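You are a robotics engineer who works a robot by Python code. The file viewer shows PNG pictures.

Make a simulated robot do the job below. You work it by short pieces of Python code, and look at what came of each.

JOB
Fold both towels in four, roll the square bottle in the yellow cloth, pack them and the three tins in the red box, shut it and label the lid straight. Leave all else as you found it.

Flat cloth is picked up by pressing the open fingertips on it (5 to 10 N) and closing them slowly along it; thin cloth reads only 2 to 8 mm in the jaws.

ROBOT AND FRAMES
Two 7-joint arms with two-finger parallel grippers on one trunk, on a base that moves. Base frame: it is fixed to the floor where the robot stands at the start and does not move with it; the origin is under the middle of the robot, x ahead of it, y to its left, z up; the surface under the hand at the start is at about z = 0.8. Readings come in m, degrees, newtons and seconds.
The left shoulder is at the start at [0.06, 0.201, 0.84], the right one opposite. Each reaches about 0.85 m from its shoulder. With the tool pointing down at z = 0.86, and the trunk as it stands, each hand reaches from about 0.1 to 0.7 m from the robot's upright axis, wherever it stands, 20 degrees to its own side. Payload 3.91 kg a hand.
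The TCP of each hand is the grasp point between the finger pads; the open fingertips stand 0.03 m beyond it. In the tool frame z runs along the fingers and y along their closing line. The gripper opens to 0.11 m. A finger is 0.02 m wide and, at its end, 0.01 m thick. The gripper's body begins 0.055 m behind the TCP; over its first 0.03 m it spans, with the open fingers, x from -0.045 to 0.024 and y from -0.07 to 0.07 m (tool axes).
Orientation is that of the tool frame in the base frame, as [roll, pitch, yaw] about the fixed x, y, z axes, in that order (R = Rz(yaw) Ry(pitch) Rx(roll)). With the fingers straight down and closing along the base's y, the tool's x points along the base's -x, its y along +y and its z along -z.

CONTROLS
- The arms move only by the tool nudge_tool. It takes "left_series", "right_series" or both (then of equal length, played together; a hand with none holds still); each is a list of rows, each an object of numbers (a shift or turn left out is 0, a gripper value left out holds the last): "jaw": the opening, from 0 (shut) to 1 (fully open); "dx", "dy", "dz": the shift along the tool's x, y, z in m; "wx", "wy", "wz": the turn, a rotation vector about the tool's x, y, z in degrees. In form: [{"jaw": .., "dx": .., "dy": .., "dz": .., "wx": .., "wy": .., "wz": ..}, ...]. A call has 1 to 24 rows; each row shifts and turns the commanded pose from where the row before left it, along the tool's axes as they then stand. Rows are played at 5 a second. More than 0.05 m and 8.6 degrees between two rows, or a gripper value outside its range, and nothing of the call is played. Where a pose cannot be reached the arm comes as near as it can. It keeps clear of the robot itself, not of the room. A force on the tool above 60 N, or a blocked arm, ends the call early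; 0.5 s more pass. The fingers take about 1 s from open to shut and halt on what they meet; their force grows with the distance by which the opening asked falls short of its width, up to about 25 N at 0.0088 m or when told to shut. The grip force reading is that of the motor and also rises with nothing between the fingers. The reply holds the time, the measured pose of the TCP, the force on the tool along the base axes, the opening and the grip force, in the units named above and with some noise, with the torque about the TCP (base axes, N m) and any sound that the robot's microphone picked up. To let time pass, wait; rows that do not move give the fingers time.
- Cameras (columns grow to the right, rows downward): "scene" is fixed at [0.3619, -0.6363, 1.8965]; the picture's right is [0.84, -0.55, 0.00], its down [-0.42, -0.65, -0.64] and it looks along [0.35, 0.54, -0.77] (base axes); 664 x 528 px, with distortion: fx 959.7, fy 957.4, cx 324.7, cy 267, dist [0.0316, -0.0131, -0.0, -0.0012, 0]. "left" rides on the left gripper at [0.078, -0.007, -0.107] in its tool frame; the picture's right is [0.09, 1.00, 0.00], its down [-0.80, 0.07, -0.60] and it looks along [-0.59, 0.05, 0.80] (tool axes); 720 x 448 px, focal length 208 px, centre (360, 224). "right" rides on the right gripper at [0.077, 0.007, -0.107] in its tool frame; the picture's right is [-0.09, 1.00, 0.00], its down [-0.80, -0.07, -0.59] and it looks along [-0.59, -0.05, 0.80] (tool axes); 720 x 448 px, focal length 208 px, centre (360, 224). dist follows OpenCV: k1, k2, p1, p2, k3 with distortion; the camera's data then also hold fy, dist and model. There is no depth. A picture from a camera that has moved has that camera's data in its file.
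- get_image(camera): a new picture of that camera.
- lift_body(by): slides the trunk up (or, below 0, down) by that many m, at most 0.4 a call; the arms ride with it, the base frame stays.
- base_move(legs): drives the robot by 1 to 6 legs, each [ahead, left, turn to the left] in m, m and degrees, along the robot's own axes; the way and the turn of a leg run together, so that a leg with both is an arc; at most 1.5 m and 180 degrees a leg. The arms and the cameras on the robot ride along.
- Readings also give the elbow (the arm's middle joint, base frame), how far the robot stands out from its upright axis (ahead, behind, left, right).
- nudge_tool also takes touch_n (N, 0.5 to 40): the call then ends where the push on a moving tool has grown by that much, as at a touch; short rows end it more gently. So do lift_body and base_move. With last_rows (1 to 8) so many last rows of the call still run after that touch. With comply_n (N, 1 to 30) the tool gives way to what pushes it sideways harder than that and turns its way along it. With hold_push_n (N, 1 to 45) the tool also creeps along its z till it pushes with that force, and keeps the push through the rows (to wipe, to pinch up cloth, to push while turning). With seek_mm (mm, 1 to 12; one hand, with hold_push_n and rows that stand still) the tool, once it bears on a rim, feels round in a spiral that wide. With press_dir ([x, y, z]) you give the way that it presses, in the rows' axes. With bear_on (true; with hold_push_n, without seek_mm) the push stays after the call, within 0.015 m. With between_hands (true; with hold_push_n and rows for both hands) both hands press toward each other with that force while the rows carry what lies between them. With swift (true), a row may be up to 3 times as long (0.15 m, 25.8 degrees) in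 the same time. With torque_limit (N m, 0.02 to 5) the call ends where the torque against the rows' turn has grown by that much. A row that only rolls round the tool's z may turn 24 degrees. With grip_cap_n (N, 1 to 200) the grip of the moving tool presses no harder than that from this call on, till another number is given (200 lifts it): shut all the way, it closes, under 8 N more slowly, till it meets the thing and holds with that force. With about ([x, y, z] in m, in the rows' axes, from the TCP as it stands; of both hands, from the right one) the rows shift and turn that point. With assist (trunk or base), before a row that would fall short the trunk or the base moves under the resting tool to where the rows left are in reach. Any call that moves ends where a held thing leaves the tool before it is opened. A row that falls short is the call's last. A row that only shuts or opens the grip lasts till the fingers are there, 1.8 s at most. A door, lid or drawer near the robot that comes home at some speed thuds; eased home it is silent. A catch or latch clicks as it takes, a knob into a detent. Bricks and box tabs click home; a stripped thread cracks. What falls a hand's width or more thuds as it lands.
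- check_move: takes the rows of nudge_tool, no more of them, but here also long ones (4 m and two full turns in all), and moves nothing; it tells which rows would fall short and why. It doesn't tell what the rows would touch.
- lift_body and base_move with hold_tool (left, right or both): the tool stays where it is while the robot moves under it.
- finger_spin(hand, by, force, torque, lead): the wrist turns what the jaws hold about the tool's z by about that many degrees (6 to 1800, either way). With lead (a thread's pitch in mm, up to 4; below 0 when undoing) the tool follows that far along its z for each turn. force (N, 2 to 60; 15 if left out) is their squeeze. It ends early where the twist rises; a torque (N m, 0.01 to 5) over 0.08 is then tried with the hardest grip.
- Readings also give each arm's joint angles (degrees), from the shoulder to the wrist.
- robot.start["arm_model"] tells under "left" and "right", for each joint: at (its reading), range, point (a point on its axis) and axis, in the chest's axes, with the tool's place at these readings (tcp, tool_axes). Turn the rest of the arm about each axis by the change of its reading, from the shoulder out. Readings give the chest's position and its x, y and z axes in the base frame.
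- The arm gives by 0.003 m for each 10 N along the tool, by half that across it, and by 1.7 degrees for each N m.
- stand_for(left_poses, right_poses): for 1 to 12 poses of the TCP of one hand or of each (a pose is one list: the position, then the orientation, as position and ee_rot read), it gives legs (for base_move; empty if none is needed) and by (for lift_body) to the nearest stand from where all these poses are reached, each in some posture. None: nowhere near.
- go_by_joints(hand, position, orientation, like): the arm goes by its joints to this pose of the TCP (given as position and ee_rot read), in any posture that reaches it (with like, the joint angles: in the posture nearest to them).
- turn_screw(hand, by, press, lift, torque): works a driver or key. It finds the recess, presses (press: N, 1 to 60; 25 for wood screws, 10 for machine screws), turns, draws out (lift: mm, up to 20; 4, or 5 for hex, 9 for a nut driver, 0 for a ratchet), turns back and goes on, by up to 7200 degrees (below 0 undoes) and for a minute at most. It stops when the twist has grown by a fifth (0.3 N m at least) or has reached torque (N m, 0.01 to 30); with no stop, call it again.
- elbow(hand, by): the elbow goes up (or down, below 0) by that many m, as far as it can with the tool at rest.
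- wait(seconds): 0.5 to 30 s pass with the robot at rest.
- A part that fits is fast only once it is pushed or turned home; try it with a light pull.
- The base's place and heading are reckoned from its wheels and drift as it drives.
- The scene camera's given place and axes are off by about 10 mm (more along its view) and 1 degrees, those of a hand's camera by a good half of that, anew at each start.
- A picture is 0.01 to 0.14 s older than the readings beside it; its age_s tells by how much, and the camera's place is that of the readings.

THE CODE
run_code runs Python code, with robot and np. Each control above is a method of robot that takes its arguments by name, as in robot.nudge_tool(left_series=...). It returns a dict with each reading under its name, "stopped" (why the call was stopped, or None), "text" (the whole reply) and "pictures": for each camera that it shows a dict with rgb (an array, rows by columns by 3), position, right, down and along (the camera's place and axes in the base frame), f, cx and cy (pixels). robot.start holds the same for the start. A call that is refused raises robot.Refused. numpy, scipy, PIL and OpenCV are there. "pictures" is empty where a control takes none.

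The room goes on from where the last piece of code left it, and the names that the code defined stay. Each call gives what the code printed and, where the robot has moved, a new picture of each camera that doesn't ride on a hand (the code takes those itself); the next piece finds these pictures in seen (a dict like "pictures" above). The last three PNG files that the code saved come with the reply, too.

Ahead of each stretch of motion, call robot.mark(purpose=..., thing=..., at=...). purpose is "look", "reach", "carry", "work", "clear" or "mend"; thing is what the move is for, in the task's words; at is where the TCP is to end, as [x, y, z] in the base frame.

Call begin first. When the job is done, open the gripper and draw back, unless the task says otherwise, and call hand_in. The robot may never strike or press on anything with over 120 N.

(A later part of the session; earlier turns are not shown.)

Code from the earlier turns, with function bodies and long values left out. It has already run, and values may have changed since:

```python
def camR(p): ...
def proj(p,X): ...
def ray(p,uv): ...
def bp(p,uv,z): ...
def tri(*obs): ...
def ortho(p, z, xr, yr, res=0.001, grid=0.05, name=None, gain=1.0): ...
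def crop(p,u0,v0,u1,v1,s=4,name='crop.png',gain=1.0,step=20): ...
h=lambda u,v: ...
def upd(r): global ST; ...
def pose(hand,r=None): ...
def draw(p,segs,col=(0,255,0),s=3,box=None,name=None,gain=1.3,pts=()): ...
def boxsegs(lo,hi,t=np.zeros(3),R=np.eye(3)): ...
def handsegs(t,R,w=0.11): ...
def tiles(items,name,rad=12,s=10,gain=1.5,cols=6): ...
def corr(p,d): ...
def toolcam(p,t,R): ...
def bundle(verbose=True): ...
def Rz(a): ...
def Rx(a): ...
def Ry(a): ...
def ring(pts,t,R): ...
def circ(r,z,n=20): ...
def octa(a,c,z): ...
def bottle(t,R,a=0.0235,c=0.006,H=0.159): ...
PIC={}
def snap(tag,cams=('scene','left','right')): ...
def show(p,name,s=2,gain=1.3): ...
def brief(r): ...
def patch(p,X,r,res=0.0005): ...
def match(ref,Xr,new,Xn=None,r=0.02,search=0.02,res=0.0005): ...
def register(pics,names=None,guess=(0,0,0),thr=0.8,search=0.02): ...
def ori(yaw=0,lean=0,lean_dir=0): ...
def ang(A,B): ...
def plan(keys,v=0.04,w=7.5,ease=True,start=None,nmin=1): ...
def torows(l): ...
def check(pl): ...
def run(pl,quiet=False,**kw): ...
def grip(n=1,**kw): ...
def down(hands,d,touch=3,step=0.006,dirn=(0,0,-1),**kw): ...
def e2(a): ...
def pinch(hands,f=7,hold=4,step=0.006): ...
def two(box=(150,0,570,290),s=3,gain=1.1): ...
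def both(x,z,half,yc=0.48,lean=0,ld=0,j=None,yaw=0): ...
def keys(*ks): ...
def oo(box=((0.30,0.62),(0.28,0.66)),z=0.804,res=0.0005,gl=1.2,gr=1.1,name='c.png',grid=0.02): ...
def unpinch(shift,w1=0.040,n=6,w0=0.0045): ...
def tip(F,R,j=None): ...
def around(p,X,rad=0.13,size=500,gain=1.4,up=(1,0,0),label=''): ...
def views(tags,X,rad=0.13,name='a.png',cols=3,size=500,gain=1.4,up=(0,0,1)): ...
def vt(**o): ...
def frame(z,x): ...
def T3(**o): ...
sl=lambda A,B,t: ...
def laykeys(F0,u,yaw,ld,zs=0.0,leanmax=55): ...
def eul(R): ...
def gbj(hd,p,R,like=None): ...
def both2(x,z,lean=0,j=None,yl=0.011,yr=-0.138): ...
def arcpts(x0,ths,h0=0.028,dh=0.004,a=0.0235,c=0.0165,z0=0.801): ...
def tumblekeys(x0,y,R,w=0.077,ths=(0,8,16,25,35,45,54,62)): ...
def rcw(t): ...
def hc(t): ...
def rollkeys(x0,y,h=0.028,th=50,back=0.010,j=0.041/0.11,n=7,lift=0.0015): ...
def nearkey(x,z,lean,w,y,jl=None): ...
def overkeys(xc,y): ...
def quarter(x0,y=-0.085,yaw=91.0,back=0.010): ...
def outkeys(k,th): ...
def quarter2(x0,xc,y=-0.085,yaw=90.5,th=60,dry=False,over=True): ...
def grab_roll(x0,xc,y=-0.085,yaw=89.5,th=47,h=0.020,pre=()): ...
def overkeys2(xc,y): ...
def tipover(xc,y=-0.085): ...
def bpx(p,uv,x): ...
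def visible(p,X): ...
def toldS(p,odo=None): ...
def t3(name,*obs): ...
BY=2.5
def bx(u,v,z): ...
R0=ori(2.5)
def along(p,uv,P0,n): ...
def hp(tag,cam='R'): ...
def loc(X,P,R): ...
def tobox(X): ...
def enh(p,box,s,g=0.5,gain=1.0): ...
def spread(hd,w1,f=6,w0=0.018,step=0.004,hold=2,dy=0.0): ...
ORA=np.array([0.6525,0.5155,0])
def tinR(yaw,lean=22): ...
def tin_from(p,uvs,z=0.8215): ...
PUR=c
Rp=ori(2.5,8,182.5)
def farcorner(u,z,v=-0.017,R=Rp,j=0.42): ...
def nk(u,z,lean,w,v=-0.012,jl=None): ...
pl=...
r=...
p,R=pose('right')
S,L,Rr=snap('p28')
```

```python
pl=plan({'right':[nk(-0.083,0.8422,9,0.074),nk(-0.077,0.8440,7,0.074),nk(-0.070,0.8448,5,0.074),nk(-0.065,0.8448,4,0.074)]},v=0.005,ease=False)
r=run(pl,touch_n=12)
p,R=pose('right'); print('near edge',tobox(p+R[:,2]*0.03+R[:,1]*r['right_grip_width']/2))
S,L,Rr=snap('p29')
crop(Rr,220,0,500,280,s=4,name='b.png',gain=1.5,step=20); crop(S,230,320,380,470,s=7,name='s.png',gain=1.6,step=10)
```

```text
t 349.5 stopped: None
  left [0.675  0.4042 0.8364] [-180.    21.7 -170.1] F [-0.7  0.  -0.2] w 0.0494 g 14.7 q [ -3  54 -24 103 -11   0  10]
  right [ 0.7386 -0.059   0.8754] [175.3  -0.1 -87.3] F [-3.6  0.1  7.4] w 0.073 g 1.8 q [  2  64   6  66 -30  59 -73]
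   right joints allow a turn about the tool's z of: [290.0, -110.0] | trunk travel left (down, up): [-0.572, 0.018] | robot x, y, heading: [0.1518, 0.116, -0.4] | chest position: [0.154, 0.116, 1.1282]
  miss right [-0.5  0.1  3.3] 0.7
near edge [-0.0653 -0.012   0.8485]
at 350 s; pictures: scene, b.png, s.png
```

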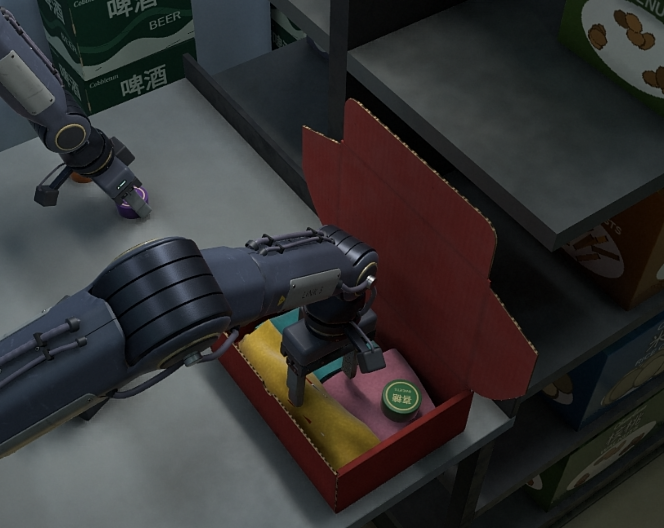

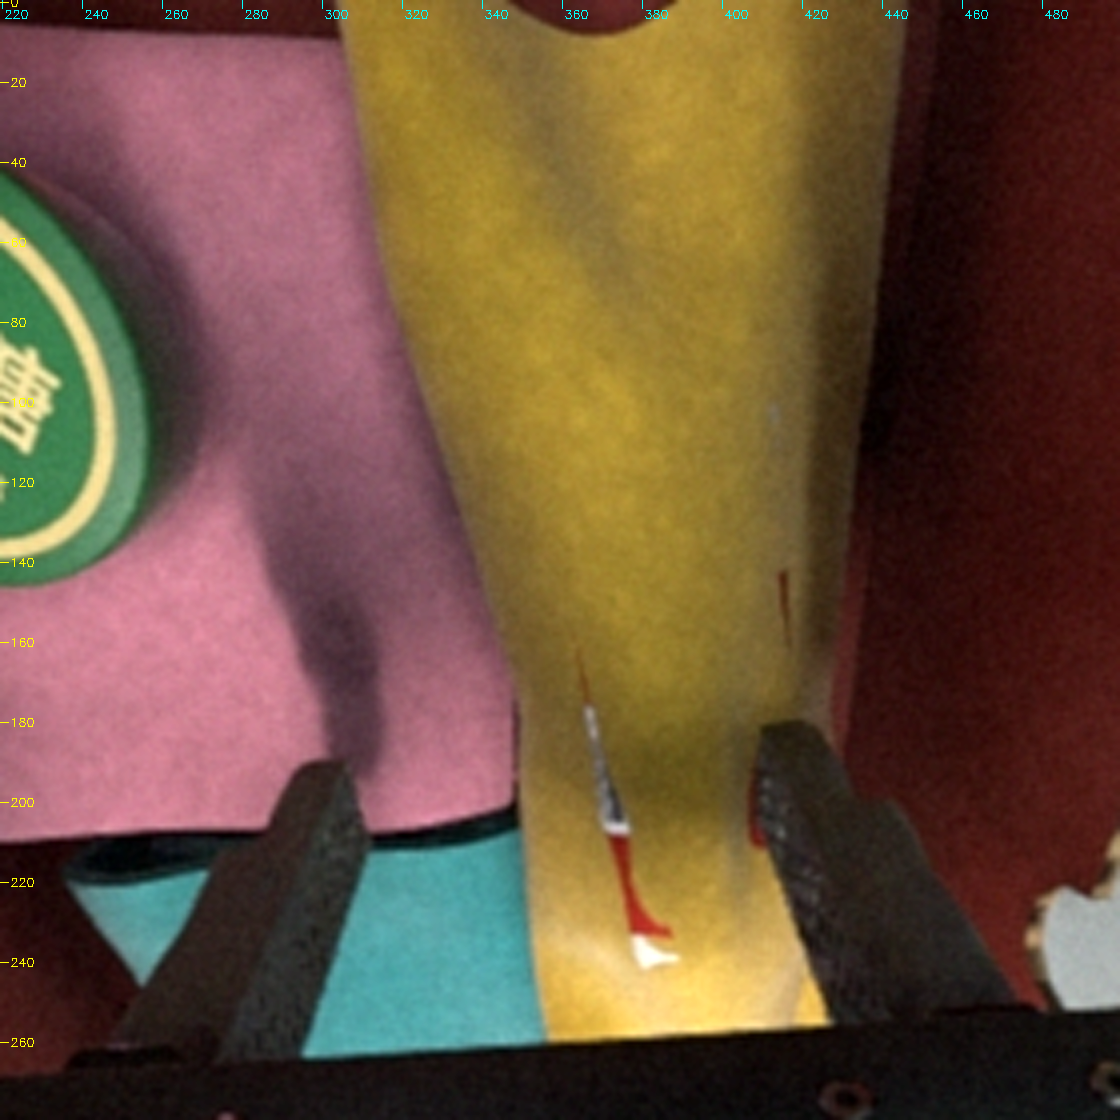

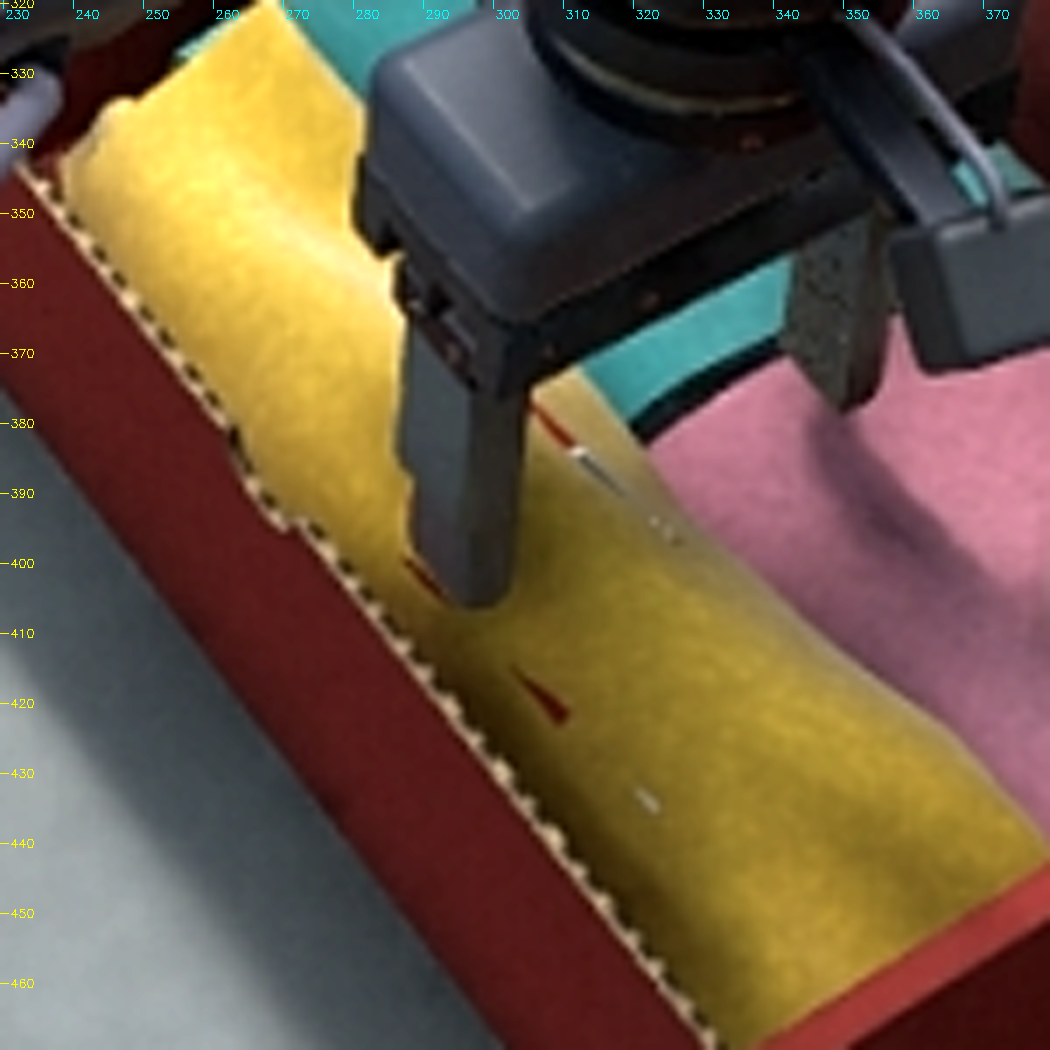

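```python
St=toldS(S)
for n,ur,us in [('near top',(415,142),(310,422.5)),('near top base',(413,101),(323.5,435.5)),('far top',(374,208),(311.5,384))]:
    X,e=tri((Rr,np.array(ur,float)),(St,np.array(us,float))); print(n,tobox(X),np.round(e,1).tolist())
for uv in [(430,160),(442,40)]: print('cloth near edge',tobox(bp(Rr,np.array(uv,float),0.815)))
for uv in [(436,160),(452,40)]: print('wall foot',tobox(bp(Rr,np.array(uv,float),0.803)))
for uv in [(240,350),(300,427)]: print('wall top',tobox(bp(St,np.array(uv,float),0.891)))
print('green',tobox(bp(St,np.array((402,396.)),0.845)))
```

```text
near top [-0.0704 -0.0448  0.8381] [[-0.6, -2.1], [-0.8, -0.8]]
near top base [-0.0673 -0.0691  0.837 ] [[-1.4, -2.9], [-1.3, -0.7]]
far top [-0.0396 -0.0047  0.8506] [[0.2, -2.4], [-0.4, -1.3]]
cloth near edge [-0.092  -0.0202  0.815 ]
cloth near edge [-0.0907 -0.0955  0.815 ]
wall foot [-0.1023 -0.0147  0.803 ]
wall foot [-0.1021 -0.0956  0.803 ]
wall top [-0.1006  0.0657  0.891 ]
wall top [-0.1016 -0.0707  0.891 ]
green [ 0.0465 -0.0851  0.845 ]
at 350 s; pictures: none, as the robot has not moved
```

```python
S22=toldS(PIC['p22S'])
def lidpt(p,uv,u=0.0985):
    n=Rz(BY)[:,0]; return tobox(along(p,uv,bx(u,0,0),n))
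for n,uv in [('flap TL',(349,98.5)),('flap TR',(493,229)),('flap side R',(496,243)),('lid TR',(489,281)),('lid TL',(341,141)),('wingR root',(489.5,288)),('wingR tip',(536.5,355)),('wingR knee',(525,394)),('wingR c1',(500,399)),('wingR c2',(485,396.5)),('wingR c3',(474,392)),('hinge R',(466,387)),('wingL tip',(301.5,127)),('wingL knee',(302,167)),('wingL c1',(312,203)),('wingL c2',(324,230))]:
    print(n,lidpt(S22,uv))
views(['p22S','p0L','p23R','aR','bR','PR','p1L','p19L','cR'],np.array([0.93,0.0,1.05]),rad=0.45,name='a.png',cols=3,size=500,gain=1.8)
```

```text
flap TL [0.0985 0.1175 1.1717]
flap TR [ 0.0985 -0.1306  1.1713]
flap side R [ 0.0985 -0.1383  1.1569]
lid TR [ 0.0985 -0.1403  1.0972]
lid TL [0.0985 0.1301 1.0964]
wingR root [ 0.0985 -0.143   1.088 ]
wingR tip [ 0.0985 -0.2239  1.0572]
wingR knee [ 0.0985 -0.2248  0.9823]
wingR c1 [ 0.0985 -0.1944  0.9326]
wingR c2 [ 0.0985 -0.1727  0.91  ]
wingR c3 [ 0.0985 -0.1551  0.8975]
hinge R [ 0.0985 -0.1414  0.8913]
wingL tip [0.0985 0.2158 1.0566]
wingL knee [0.0985 0.2156 0.985 ]
wingL c1 [0.0985 0.1918 0.9351]
wingL c2 [0.0985 0.1626 0.9059]
at 350 s; pictures: a.png
```

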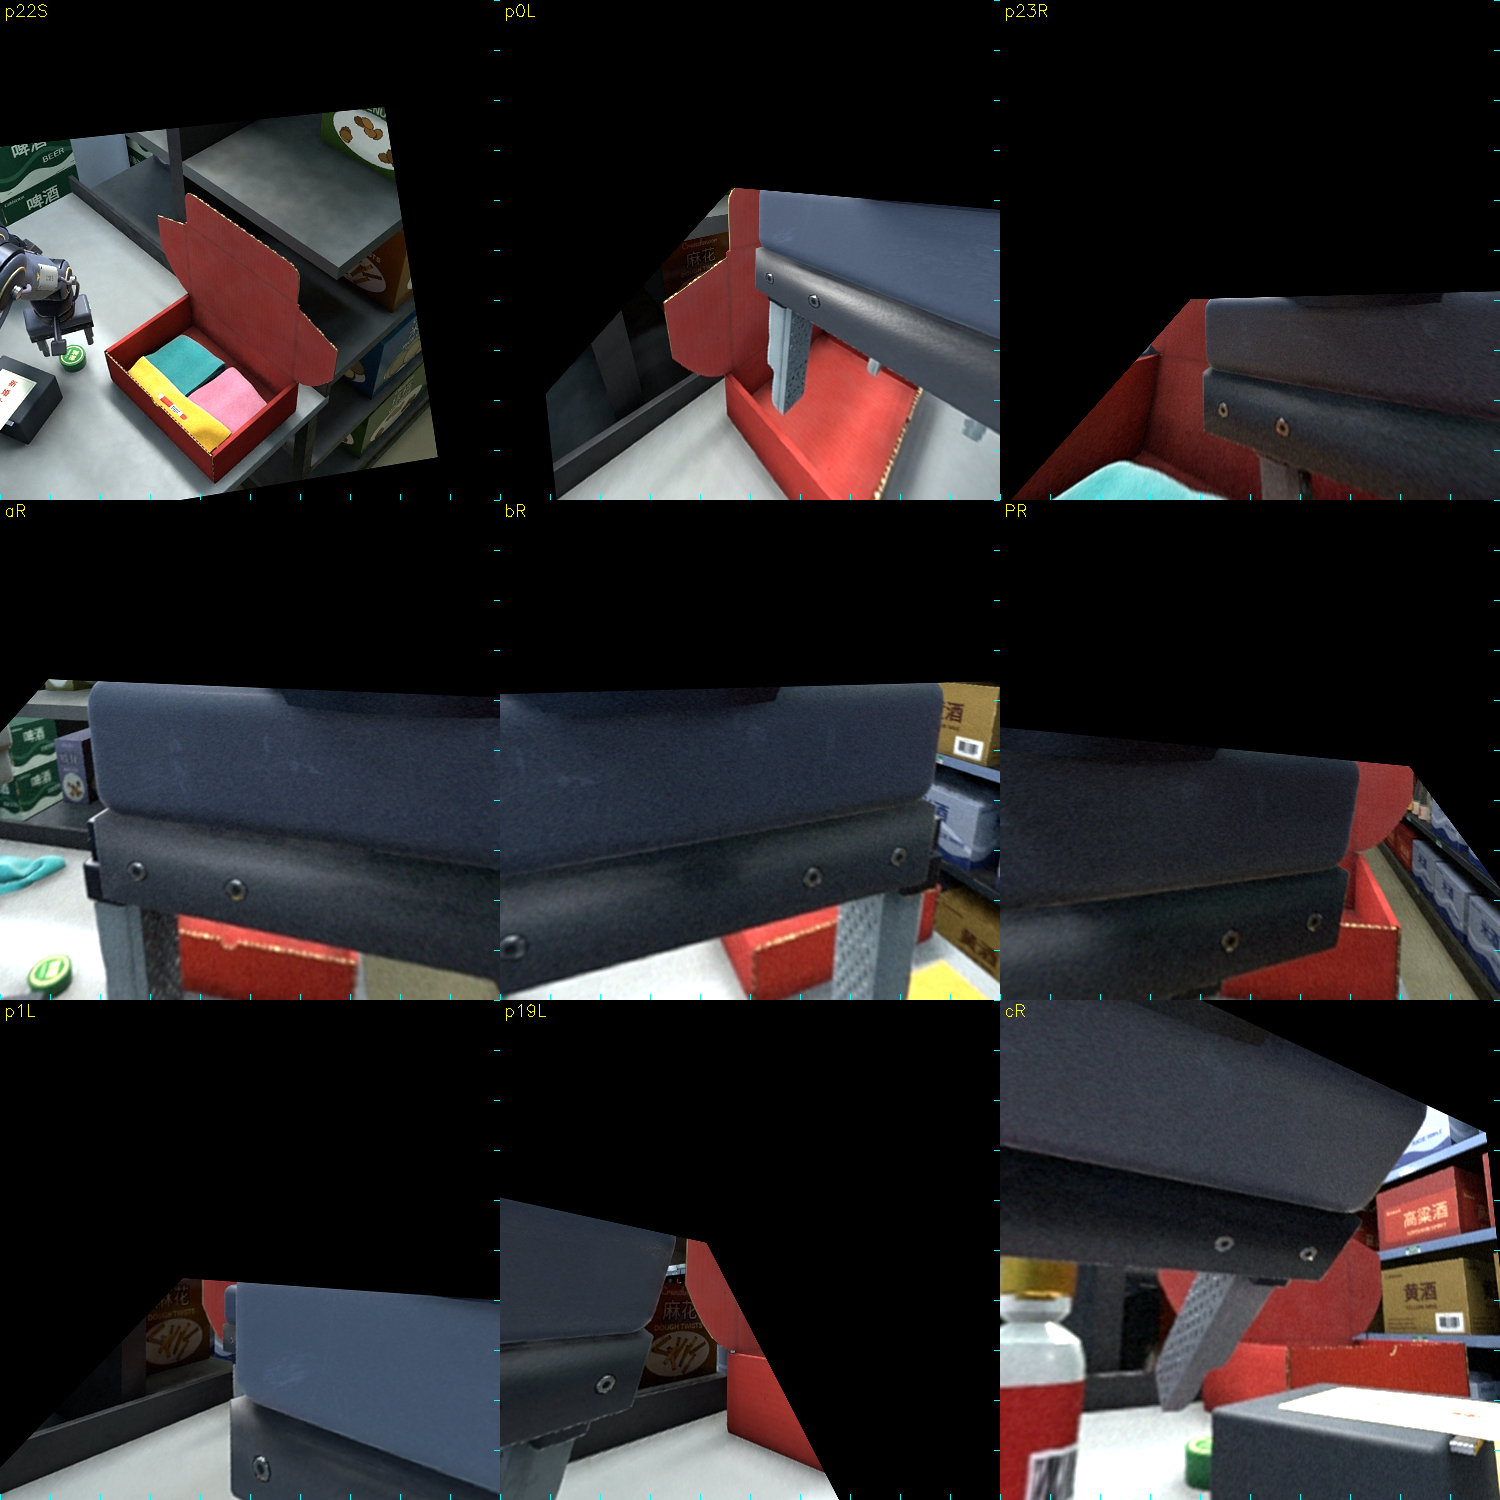

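```python
HU,HV,HZ=0.0985,0.1385,0.892
def wingkey(sg,beta,psi,a=0.02,w=0.04,z=1.0,pitch=30,back=0.0,gap=0.002,dv=0.0):
    """sg=+1 left, -1 right; outer pad on the wing's edge (or its tip on the wing's face)"""
    R=ori(BY-sg*psi,90-pitch,BY-sg*psi)
    b=np.radians(beta); ps=np.radians(psi)
    if beta+psi<=90: P=np.array([HU-0.082*np.sin(b),HV+0.082*np.cos(b)])+a*np.array([np.cos(ps),-np.sin(ps)])
    else: P=np.array([HU-(0.082-a)*np.sin(b),HV+(0.082-a)*np.cos(b)])
    F=bx(P[0],sg*(P[1]+dv),z)-sg*R[:,1]*(w/2-gap)-R[:,2]*back
    return tip(F,R,w/0.11)
robot.mark(purpose='carry',thing='purple tin',at=list(bx(0.03,-0.002,0.857).round(3)))
Rp2=tinR(-18)
preR=wingkey(-1,0,45,back=0.06,gap=0.006)
p,R=pose('right')
kr=[(p+[-0.004,0,0.035],R,None),(bx(-0.045,-0.06,0.965),ori(80,12,60),0.55),(bx(-0.02,-0.20,1.02),ori(58,42,52),0.42),preR,preR]
kl=[tip(PUR+[0,-0.002,0.85],tinR(10),None),tip((0.70,0.33,0.92),tinR(3),None),tip((0.755,0.12,0.94),tinR(-10),None),tip(bx(0.036,0.0,0.89),Rp2,None),tip(bx(0.040,-0.005,0.838),Rp2,None)]
pl=plan({'left':kl,'right':kr},v=0.04)
r=check(pl)
if 'every row' in r['text']:
    r=run(pl)
    if not r['stopped']: r=down(['left'],0.018,touch=2.0,step=0.004)
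    S,L,Rr=snap('p30')
    show(L,'a.png',s=2,gain=1.5); show(Rr,'b.png',s=2,gain=1.5); crop(S,200,260,480,500,s=4,name='s.png',gain=1.6)
```

```text
16 rows; check: every row is in reach
t 353.8 stopped: None
  left [ 0.7935 -0.0467  0.8665] [180.   22.3 161.8] F [-0.5 -0.1 -0.7] w 0.0494 g 14.2 q [-36  89 -18  40  -8  41  21]
  right [ 0.8201 -0.2963  1.0419] [-179.3   60.5 -132.3] F [-0.4  0.3  0.5] w 0.0403 g 0.0 q [ 47  57  36  49  15  59 -92]
   left joints allow a turn about the tool's z of: [210.0, -170.0] | right joints allow a turn about the tool's z of: [280.0, -90.0] | trunk travel left (down, up): [-0.572, 0.018] | robot x, y, heading: [0.1518, 0.116, -0.4] | chest position: [0.1547, 0.1135, 1.1281]
  miss left [-0.5 -0.9  0.7] 0.4
  miss right [-3.  -1.  -3.1] 0.7
t 355.3 stopped: stopped in row 5 (left hand): the force on the tool changed by as much as was asked; the commanded pose now lies on the row's line, as far along as the tool got
  left [ 0.7934 -0.0462  0.8563] [180.   22.2 161.8] F [-1.  -1.1  1.5] w 0.0494 g 14.9 q [-36  90 -18  39  -8  41  21]
  right [ 0.8202 -0.2965  1.0418] [-179.2   60.5 -132.3] F [-0.3  0.2  0.6] w 0.0403 g 0.1 q [ 47  57  36  49  15  59 -92]
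   left joints allow a turn about the tool's z of: [210.0, -170.0] | trunk travel left (down, up): [-0.572, 0.018] | robot x, y, heading: [0.1518, 0.116, -0.4] | chest position: [0.1546, 0.1134, 1.1281] | stopped in row 5 (left hand): the force on the tool changed by as much as was asked; the commanded pose now lies on the row's line, as far along as the tool got
  miss left [-0.1  0.5  7.8] 0.1
at 355 s; pictures: scene, a.png, b.png, s.png
```

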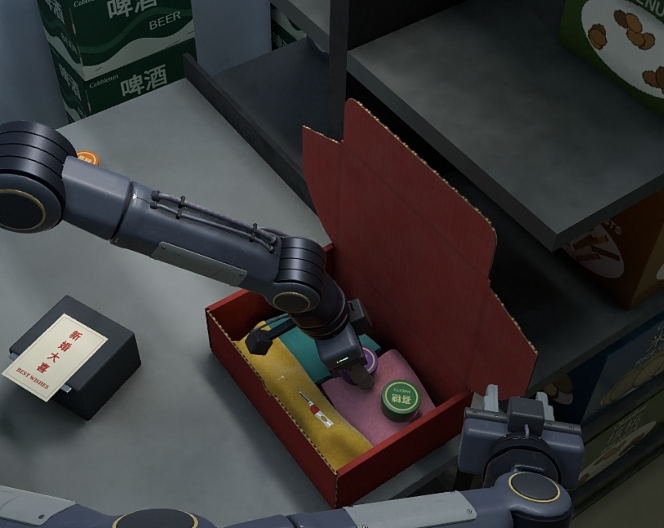

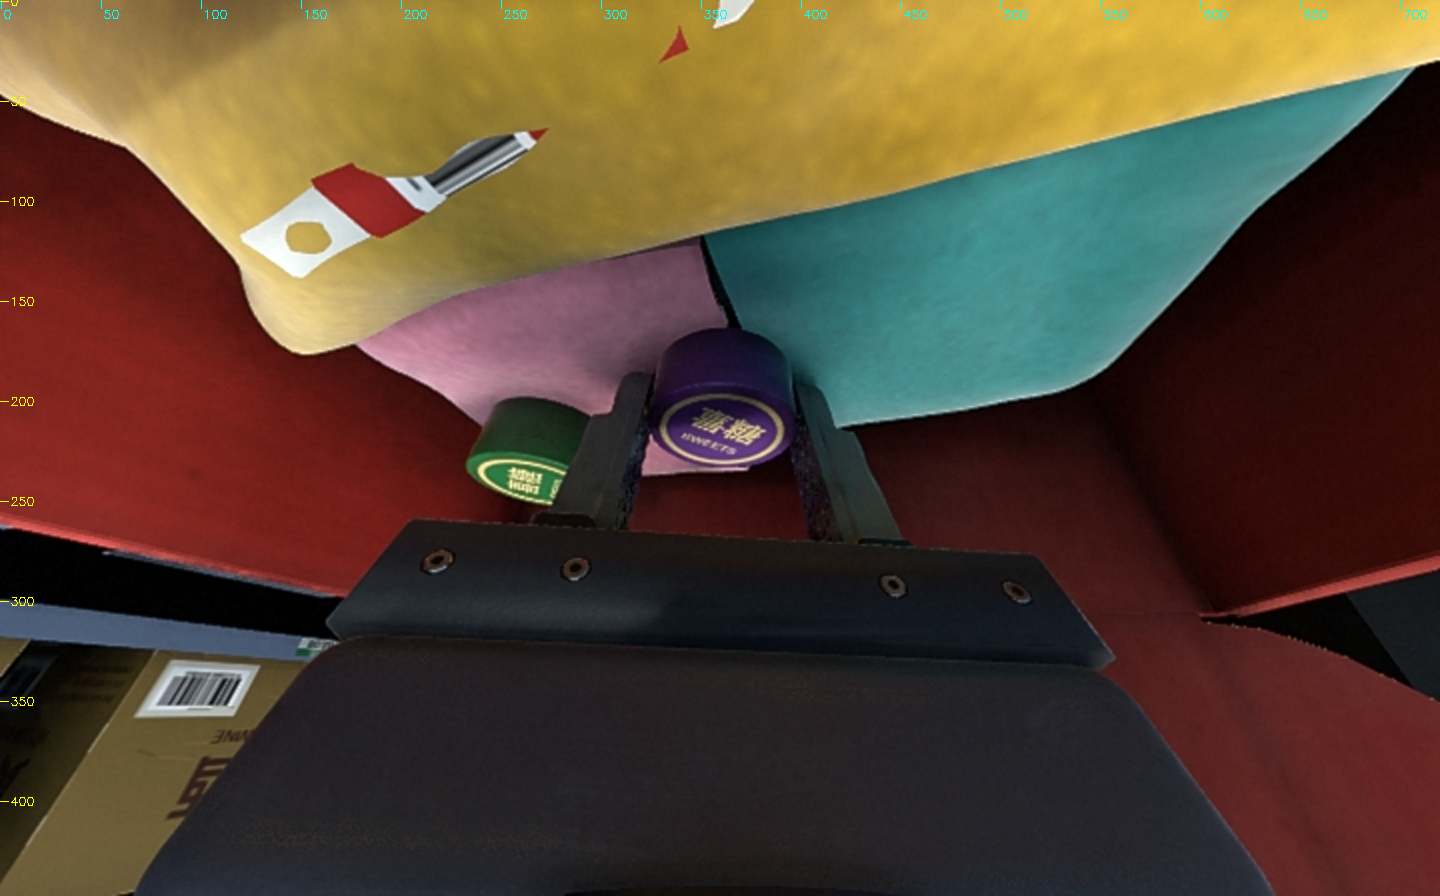

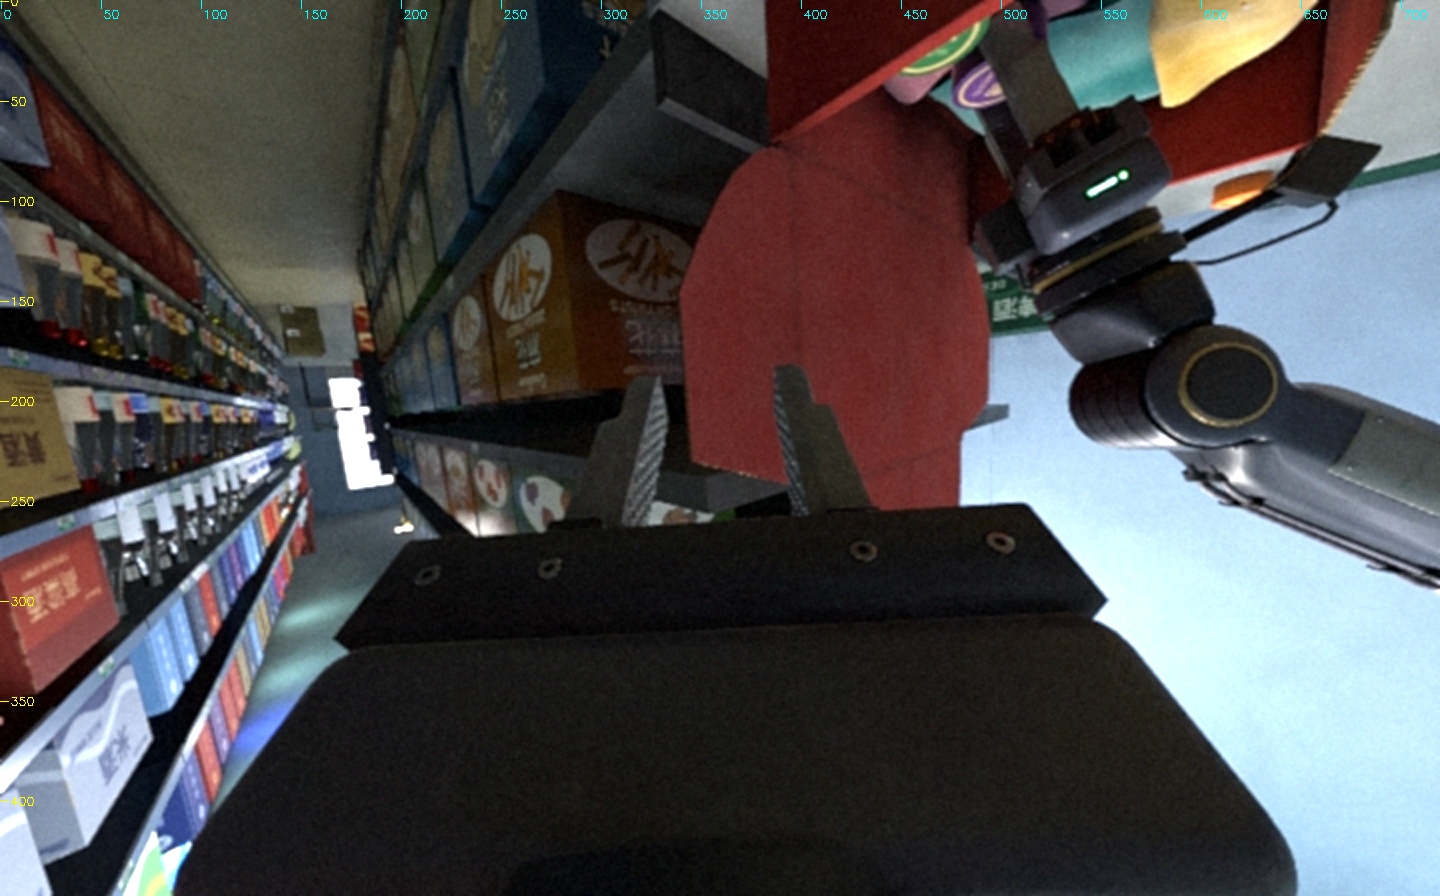

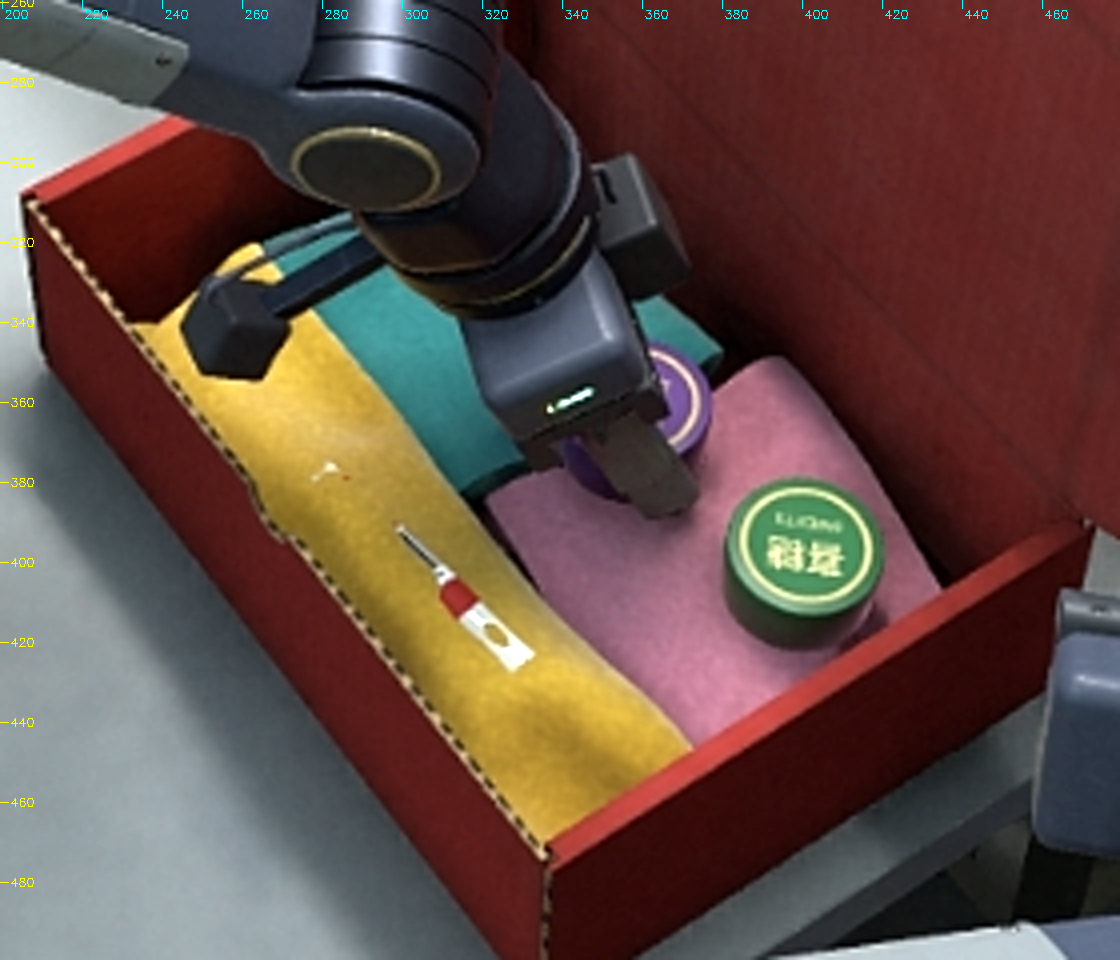

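```python
S,L,Rr=snap('q1')
print(pose('left'),pose('right'))
import inspect
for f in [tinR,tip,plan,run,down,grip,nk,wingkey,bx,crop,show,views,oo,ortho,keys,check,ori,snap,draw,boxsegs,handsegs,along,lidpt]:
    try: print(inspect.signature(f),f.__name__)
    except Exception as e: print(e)
from PIL import Image
Image.fromarray(S['rgb']).resize((1328,1056),Image.LANCZOS).save('s.png')
Image.fromarray(L['rgb']).resize((1440,896),Image.LANCZOS).save('l.png')
Image.fromarray(Rr['rgb']).resize((1440,896),Image.LANCZOS).save('r.png')
```

```text
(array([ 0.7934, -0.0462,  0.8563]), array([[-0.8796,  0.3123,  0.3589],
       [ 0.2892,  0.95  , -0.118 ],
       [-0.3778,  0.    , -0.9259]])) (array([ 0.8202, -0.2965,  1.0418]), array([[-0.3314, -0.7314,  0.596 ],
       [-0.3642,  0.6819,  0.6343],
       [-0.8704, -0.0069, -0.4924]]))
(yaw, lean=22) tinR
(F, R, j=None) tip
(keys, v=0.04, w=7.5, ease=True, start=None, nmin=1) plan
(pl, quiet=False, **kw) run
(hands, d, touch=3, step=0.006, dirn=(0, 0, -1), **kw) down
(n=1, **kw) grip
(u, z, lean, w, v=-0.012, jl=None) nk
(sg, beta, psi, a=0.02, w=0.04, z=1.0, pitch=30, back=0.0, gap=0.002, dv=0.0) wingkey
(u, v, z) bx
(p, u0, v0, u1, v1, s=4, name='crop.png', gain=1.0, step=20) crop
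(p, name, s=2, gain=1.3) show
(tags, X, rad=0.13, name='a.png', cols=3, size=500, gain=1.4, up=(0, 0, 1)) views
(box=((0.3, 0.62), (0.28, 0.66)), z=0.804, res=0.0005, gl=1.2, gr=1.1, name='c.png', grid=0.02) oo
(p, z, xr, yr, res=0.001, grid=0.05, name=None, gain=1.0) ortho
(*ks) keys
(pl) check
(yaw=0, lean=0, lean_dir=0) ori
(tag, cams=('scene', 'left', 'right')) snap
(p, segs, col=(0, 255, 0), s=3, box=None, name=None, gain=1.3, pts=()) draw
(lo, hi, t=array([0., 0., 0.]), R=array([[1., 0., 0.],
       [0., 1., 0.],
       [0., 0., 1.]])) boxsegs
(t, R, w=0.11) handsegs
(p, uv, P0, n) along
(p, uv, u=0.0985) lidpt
at 355 s; pictures: s.png, l.png, r.png
```

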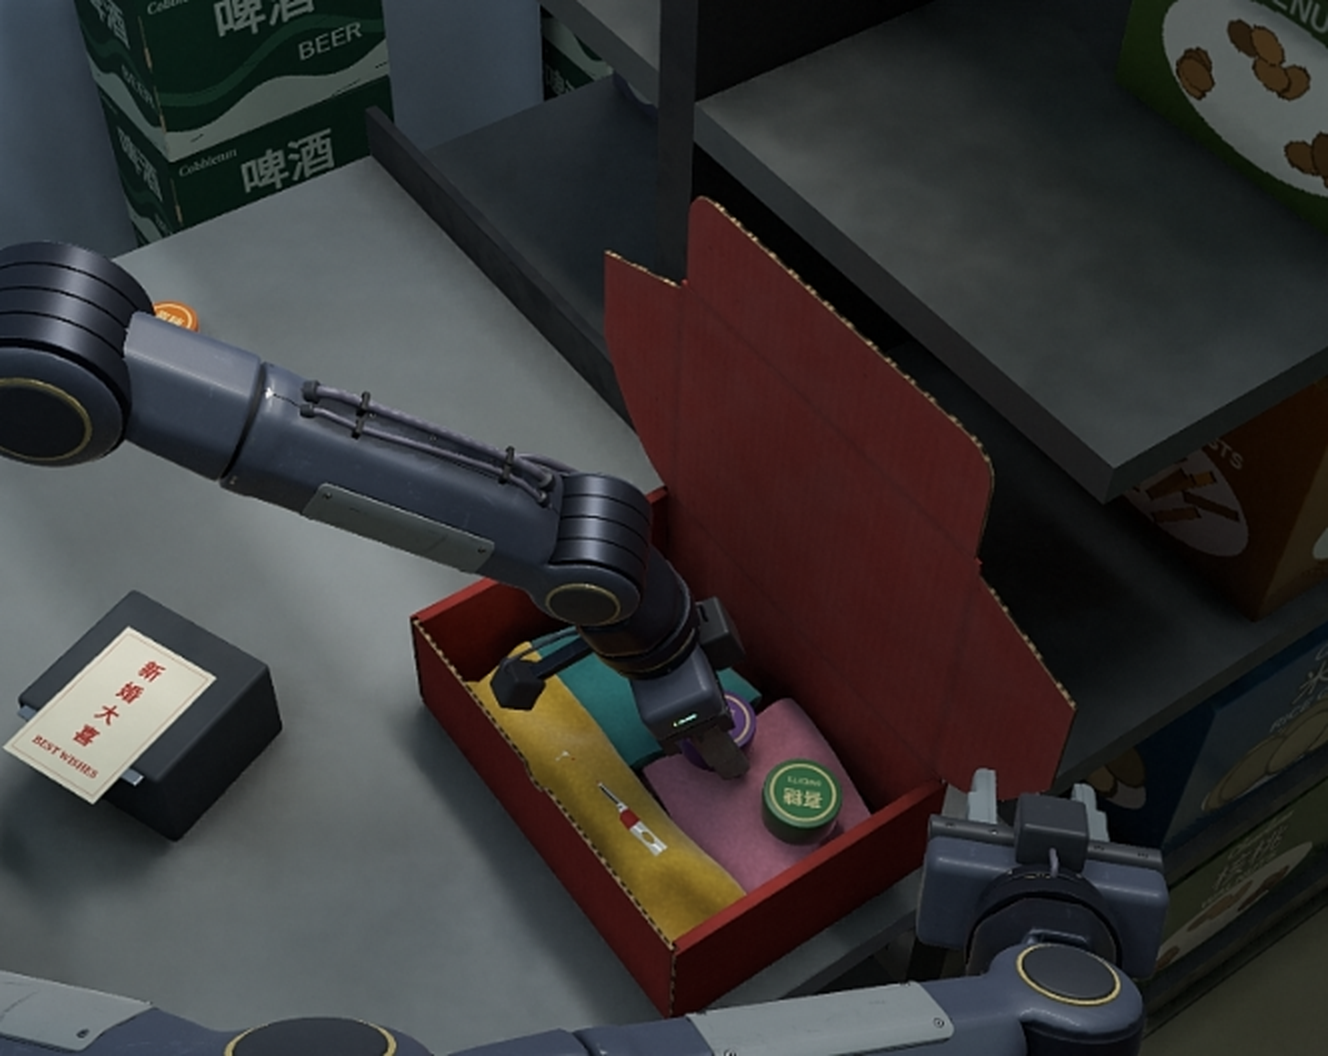

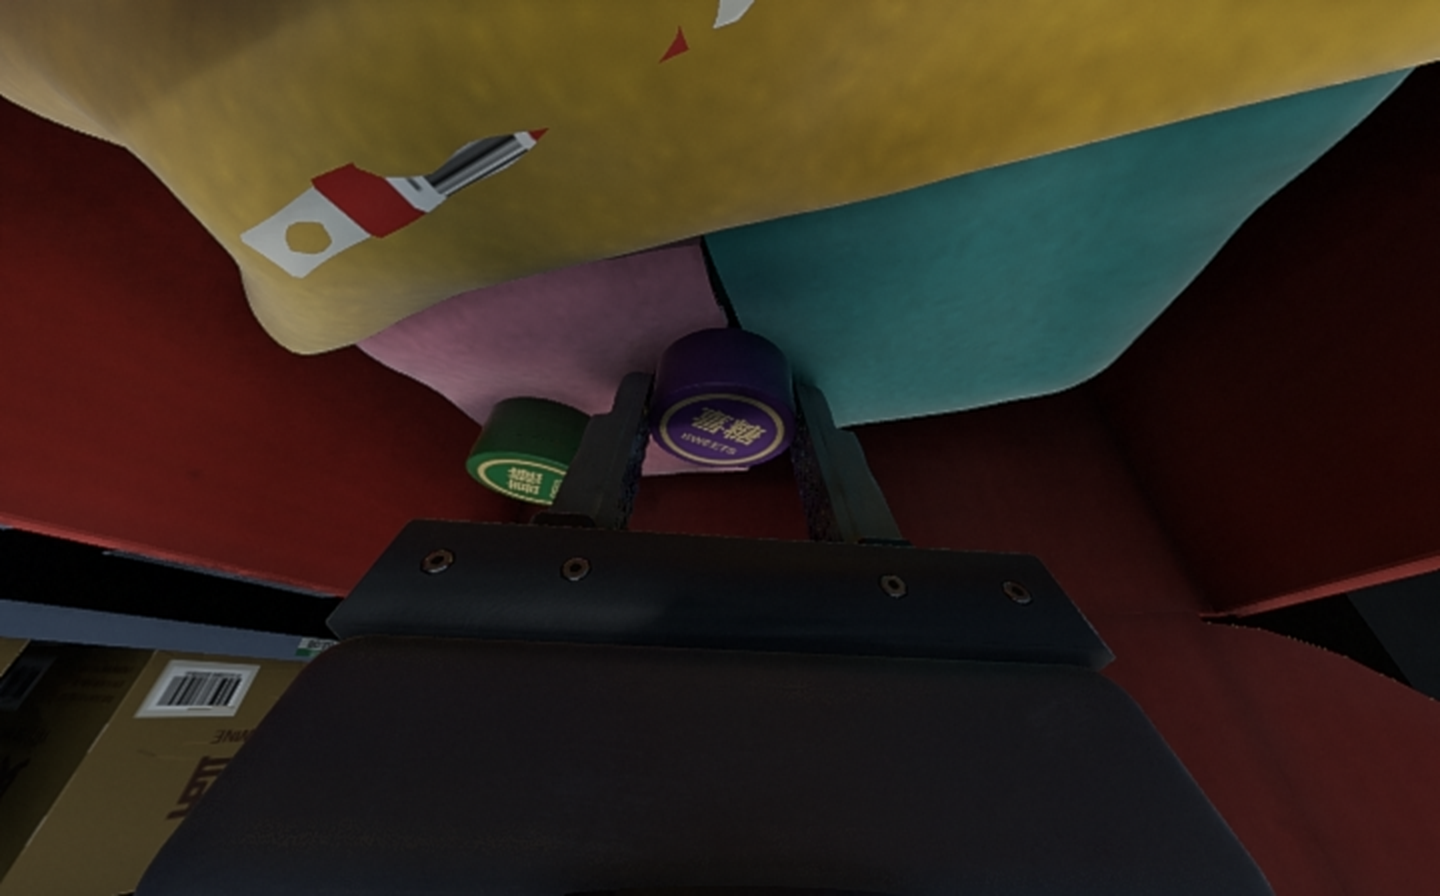

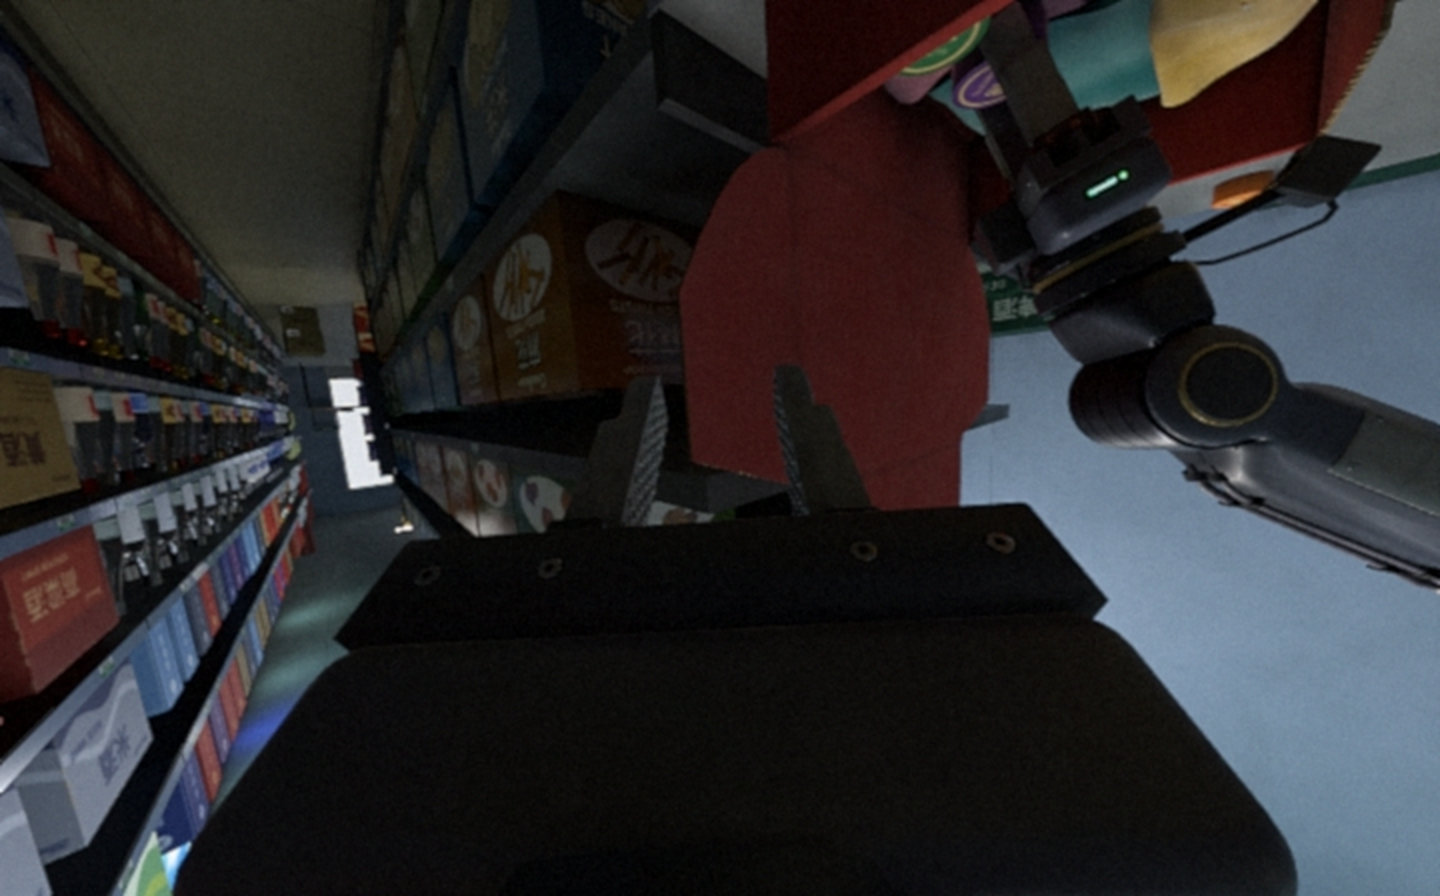

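```python
import inspect
p,R=pose('left')
Ro=tinR(20)
preO=tip(np.r_[ORA[:2],0.8075]-Ro[:,2]*0.055,Ro,0.62)
print(ORA,preO[0])
pl=plan({'left':[(p-R[:,2]*0.03+[0,0,0.012],R,0.58),(np.array([0.750,-0.02,0.955]),tinR(-14),0.6),(np.array([0.68,0.25,0.96]),tinR(5),0.62),(preO[0]+[-0.005,-0.04,0.03],tinR(18),0.62),preO]},v=0.045,start={'left':(p,R,0.58)})
check(pl)
robot.mark(purpose='clear',thing='purple tin',at=[float(x) for x in p-R[:,2]*0.03])
r=grip(left=0.58)
if not r['stopped']:
    robot.mark(purpose='reach',thing='orange tin',at=[float(x) for x in preO[0]])
    r=run(pl)
S,L,Rr=snap('q2')
show(L,'l.png',2,1.2)
crop(S,190,270,490,520,s=4,name='c.png',gain=1.4)
```

```text
[0.6525 0.5155 0.    ] [0.6226 0.5046 0.8863]
17 rows; check: every row is in reach
t 355.9 stopped: None
  left [ 0.7929 -0.0458  0.8558] [180.   22.1 161.8] F [-0.8 -0.1 -0.1] w 0.0635 g 0.1 q [-36  90 -18  40  -8  41  21]
  right [ 0.8204 -0.2964  1.0418] [-179.2   60.5 -132.3] F [-0.2  0.5  0.5] w 0.0403 g 0.1 q [ 47  57  36  49  15  59 -92]
   left joints allow a turn about the tool's z of: [210.0, -170.0] | trunk travel left (down, up): [-0.572, 0.018] | robot x, y, heading: [0.1518, 0.116, -0.4] | chest position: [0.1548, 0.1135, 1.1281]
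t 359.8 stopped: None
  left [0.6213 0.505  0.8869] [ 179.9   21.7 -159.8] F [-0.2 -0.1  0. ] w 0.0665 g 0.0 q [  9  40 -23 109 -16   3  10]
  right [ 0.8201 -0.2959  1.0421] [-179.2   60.4 -132.2] F [-0.2  0.4  0.5] w 0.0403 g 0.0 q [ 47  57  36  49  15  59 -92]
   left joints allow a turn about the tool's z of: [240.0, -250.0] | trunk travel left (down, up): [-0.572, 0.018] | robot x, y, heading: [0.1518, 0.116, -0.4] | chest position: [0.1543, 0.115, 1.1281]
  miss left [-1.3  0.4  0.6] 0.4
at 360 s; pictures: scene, l.png, c.png
```

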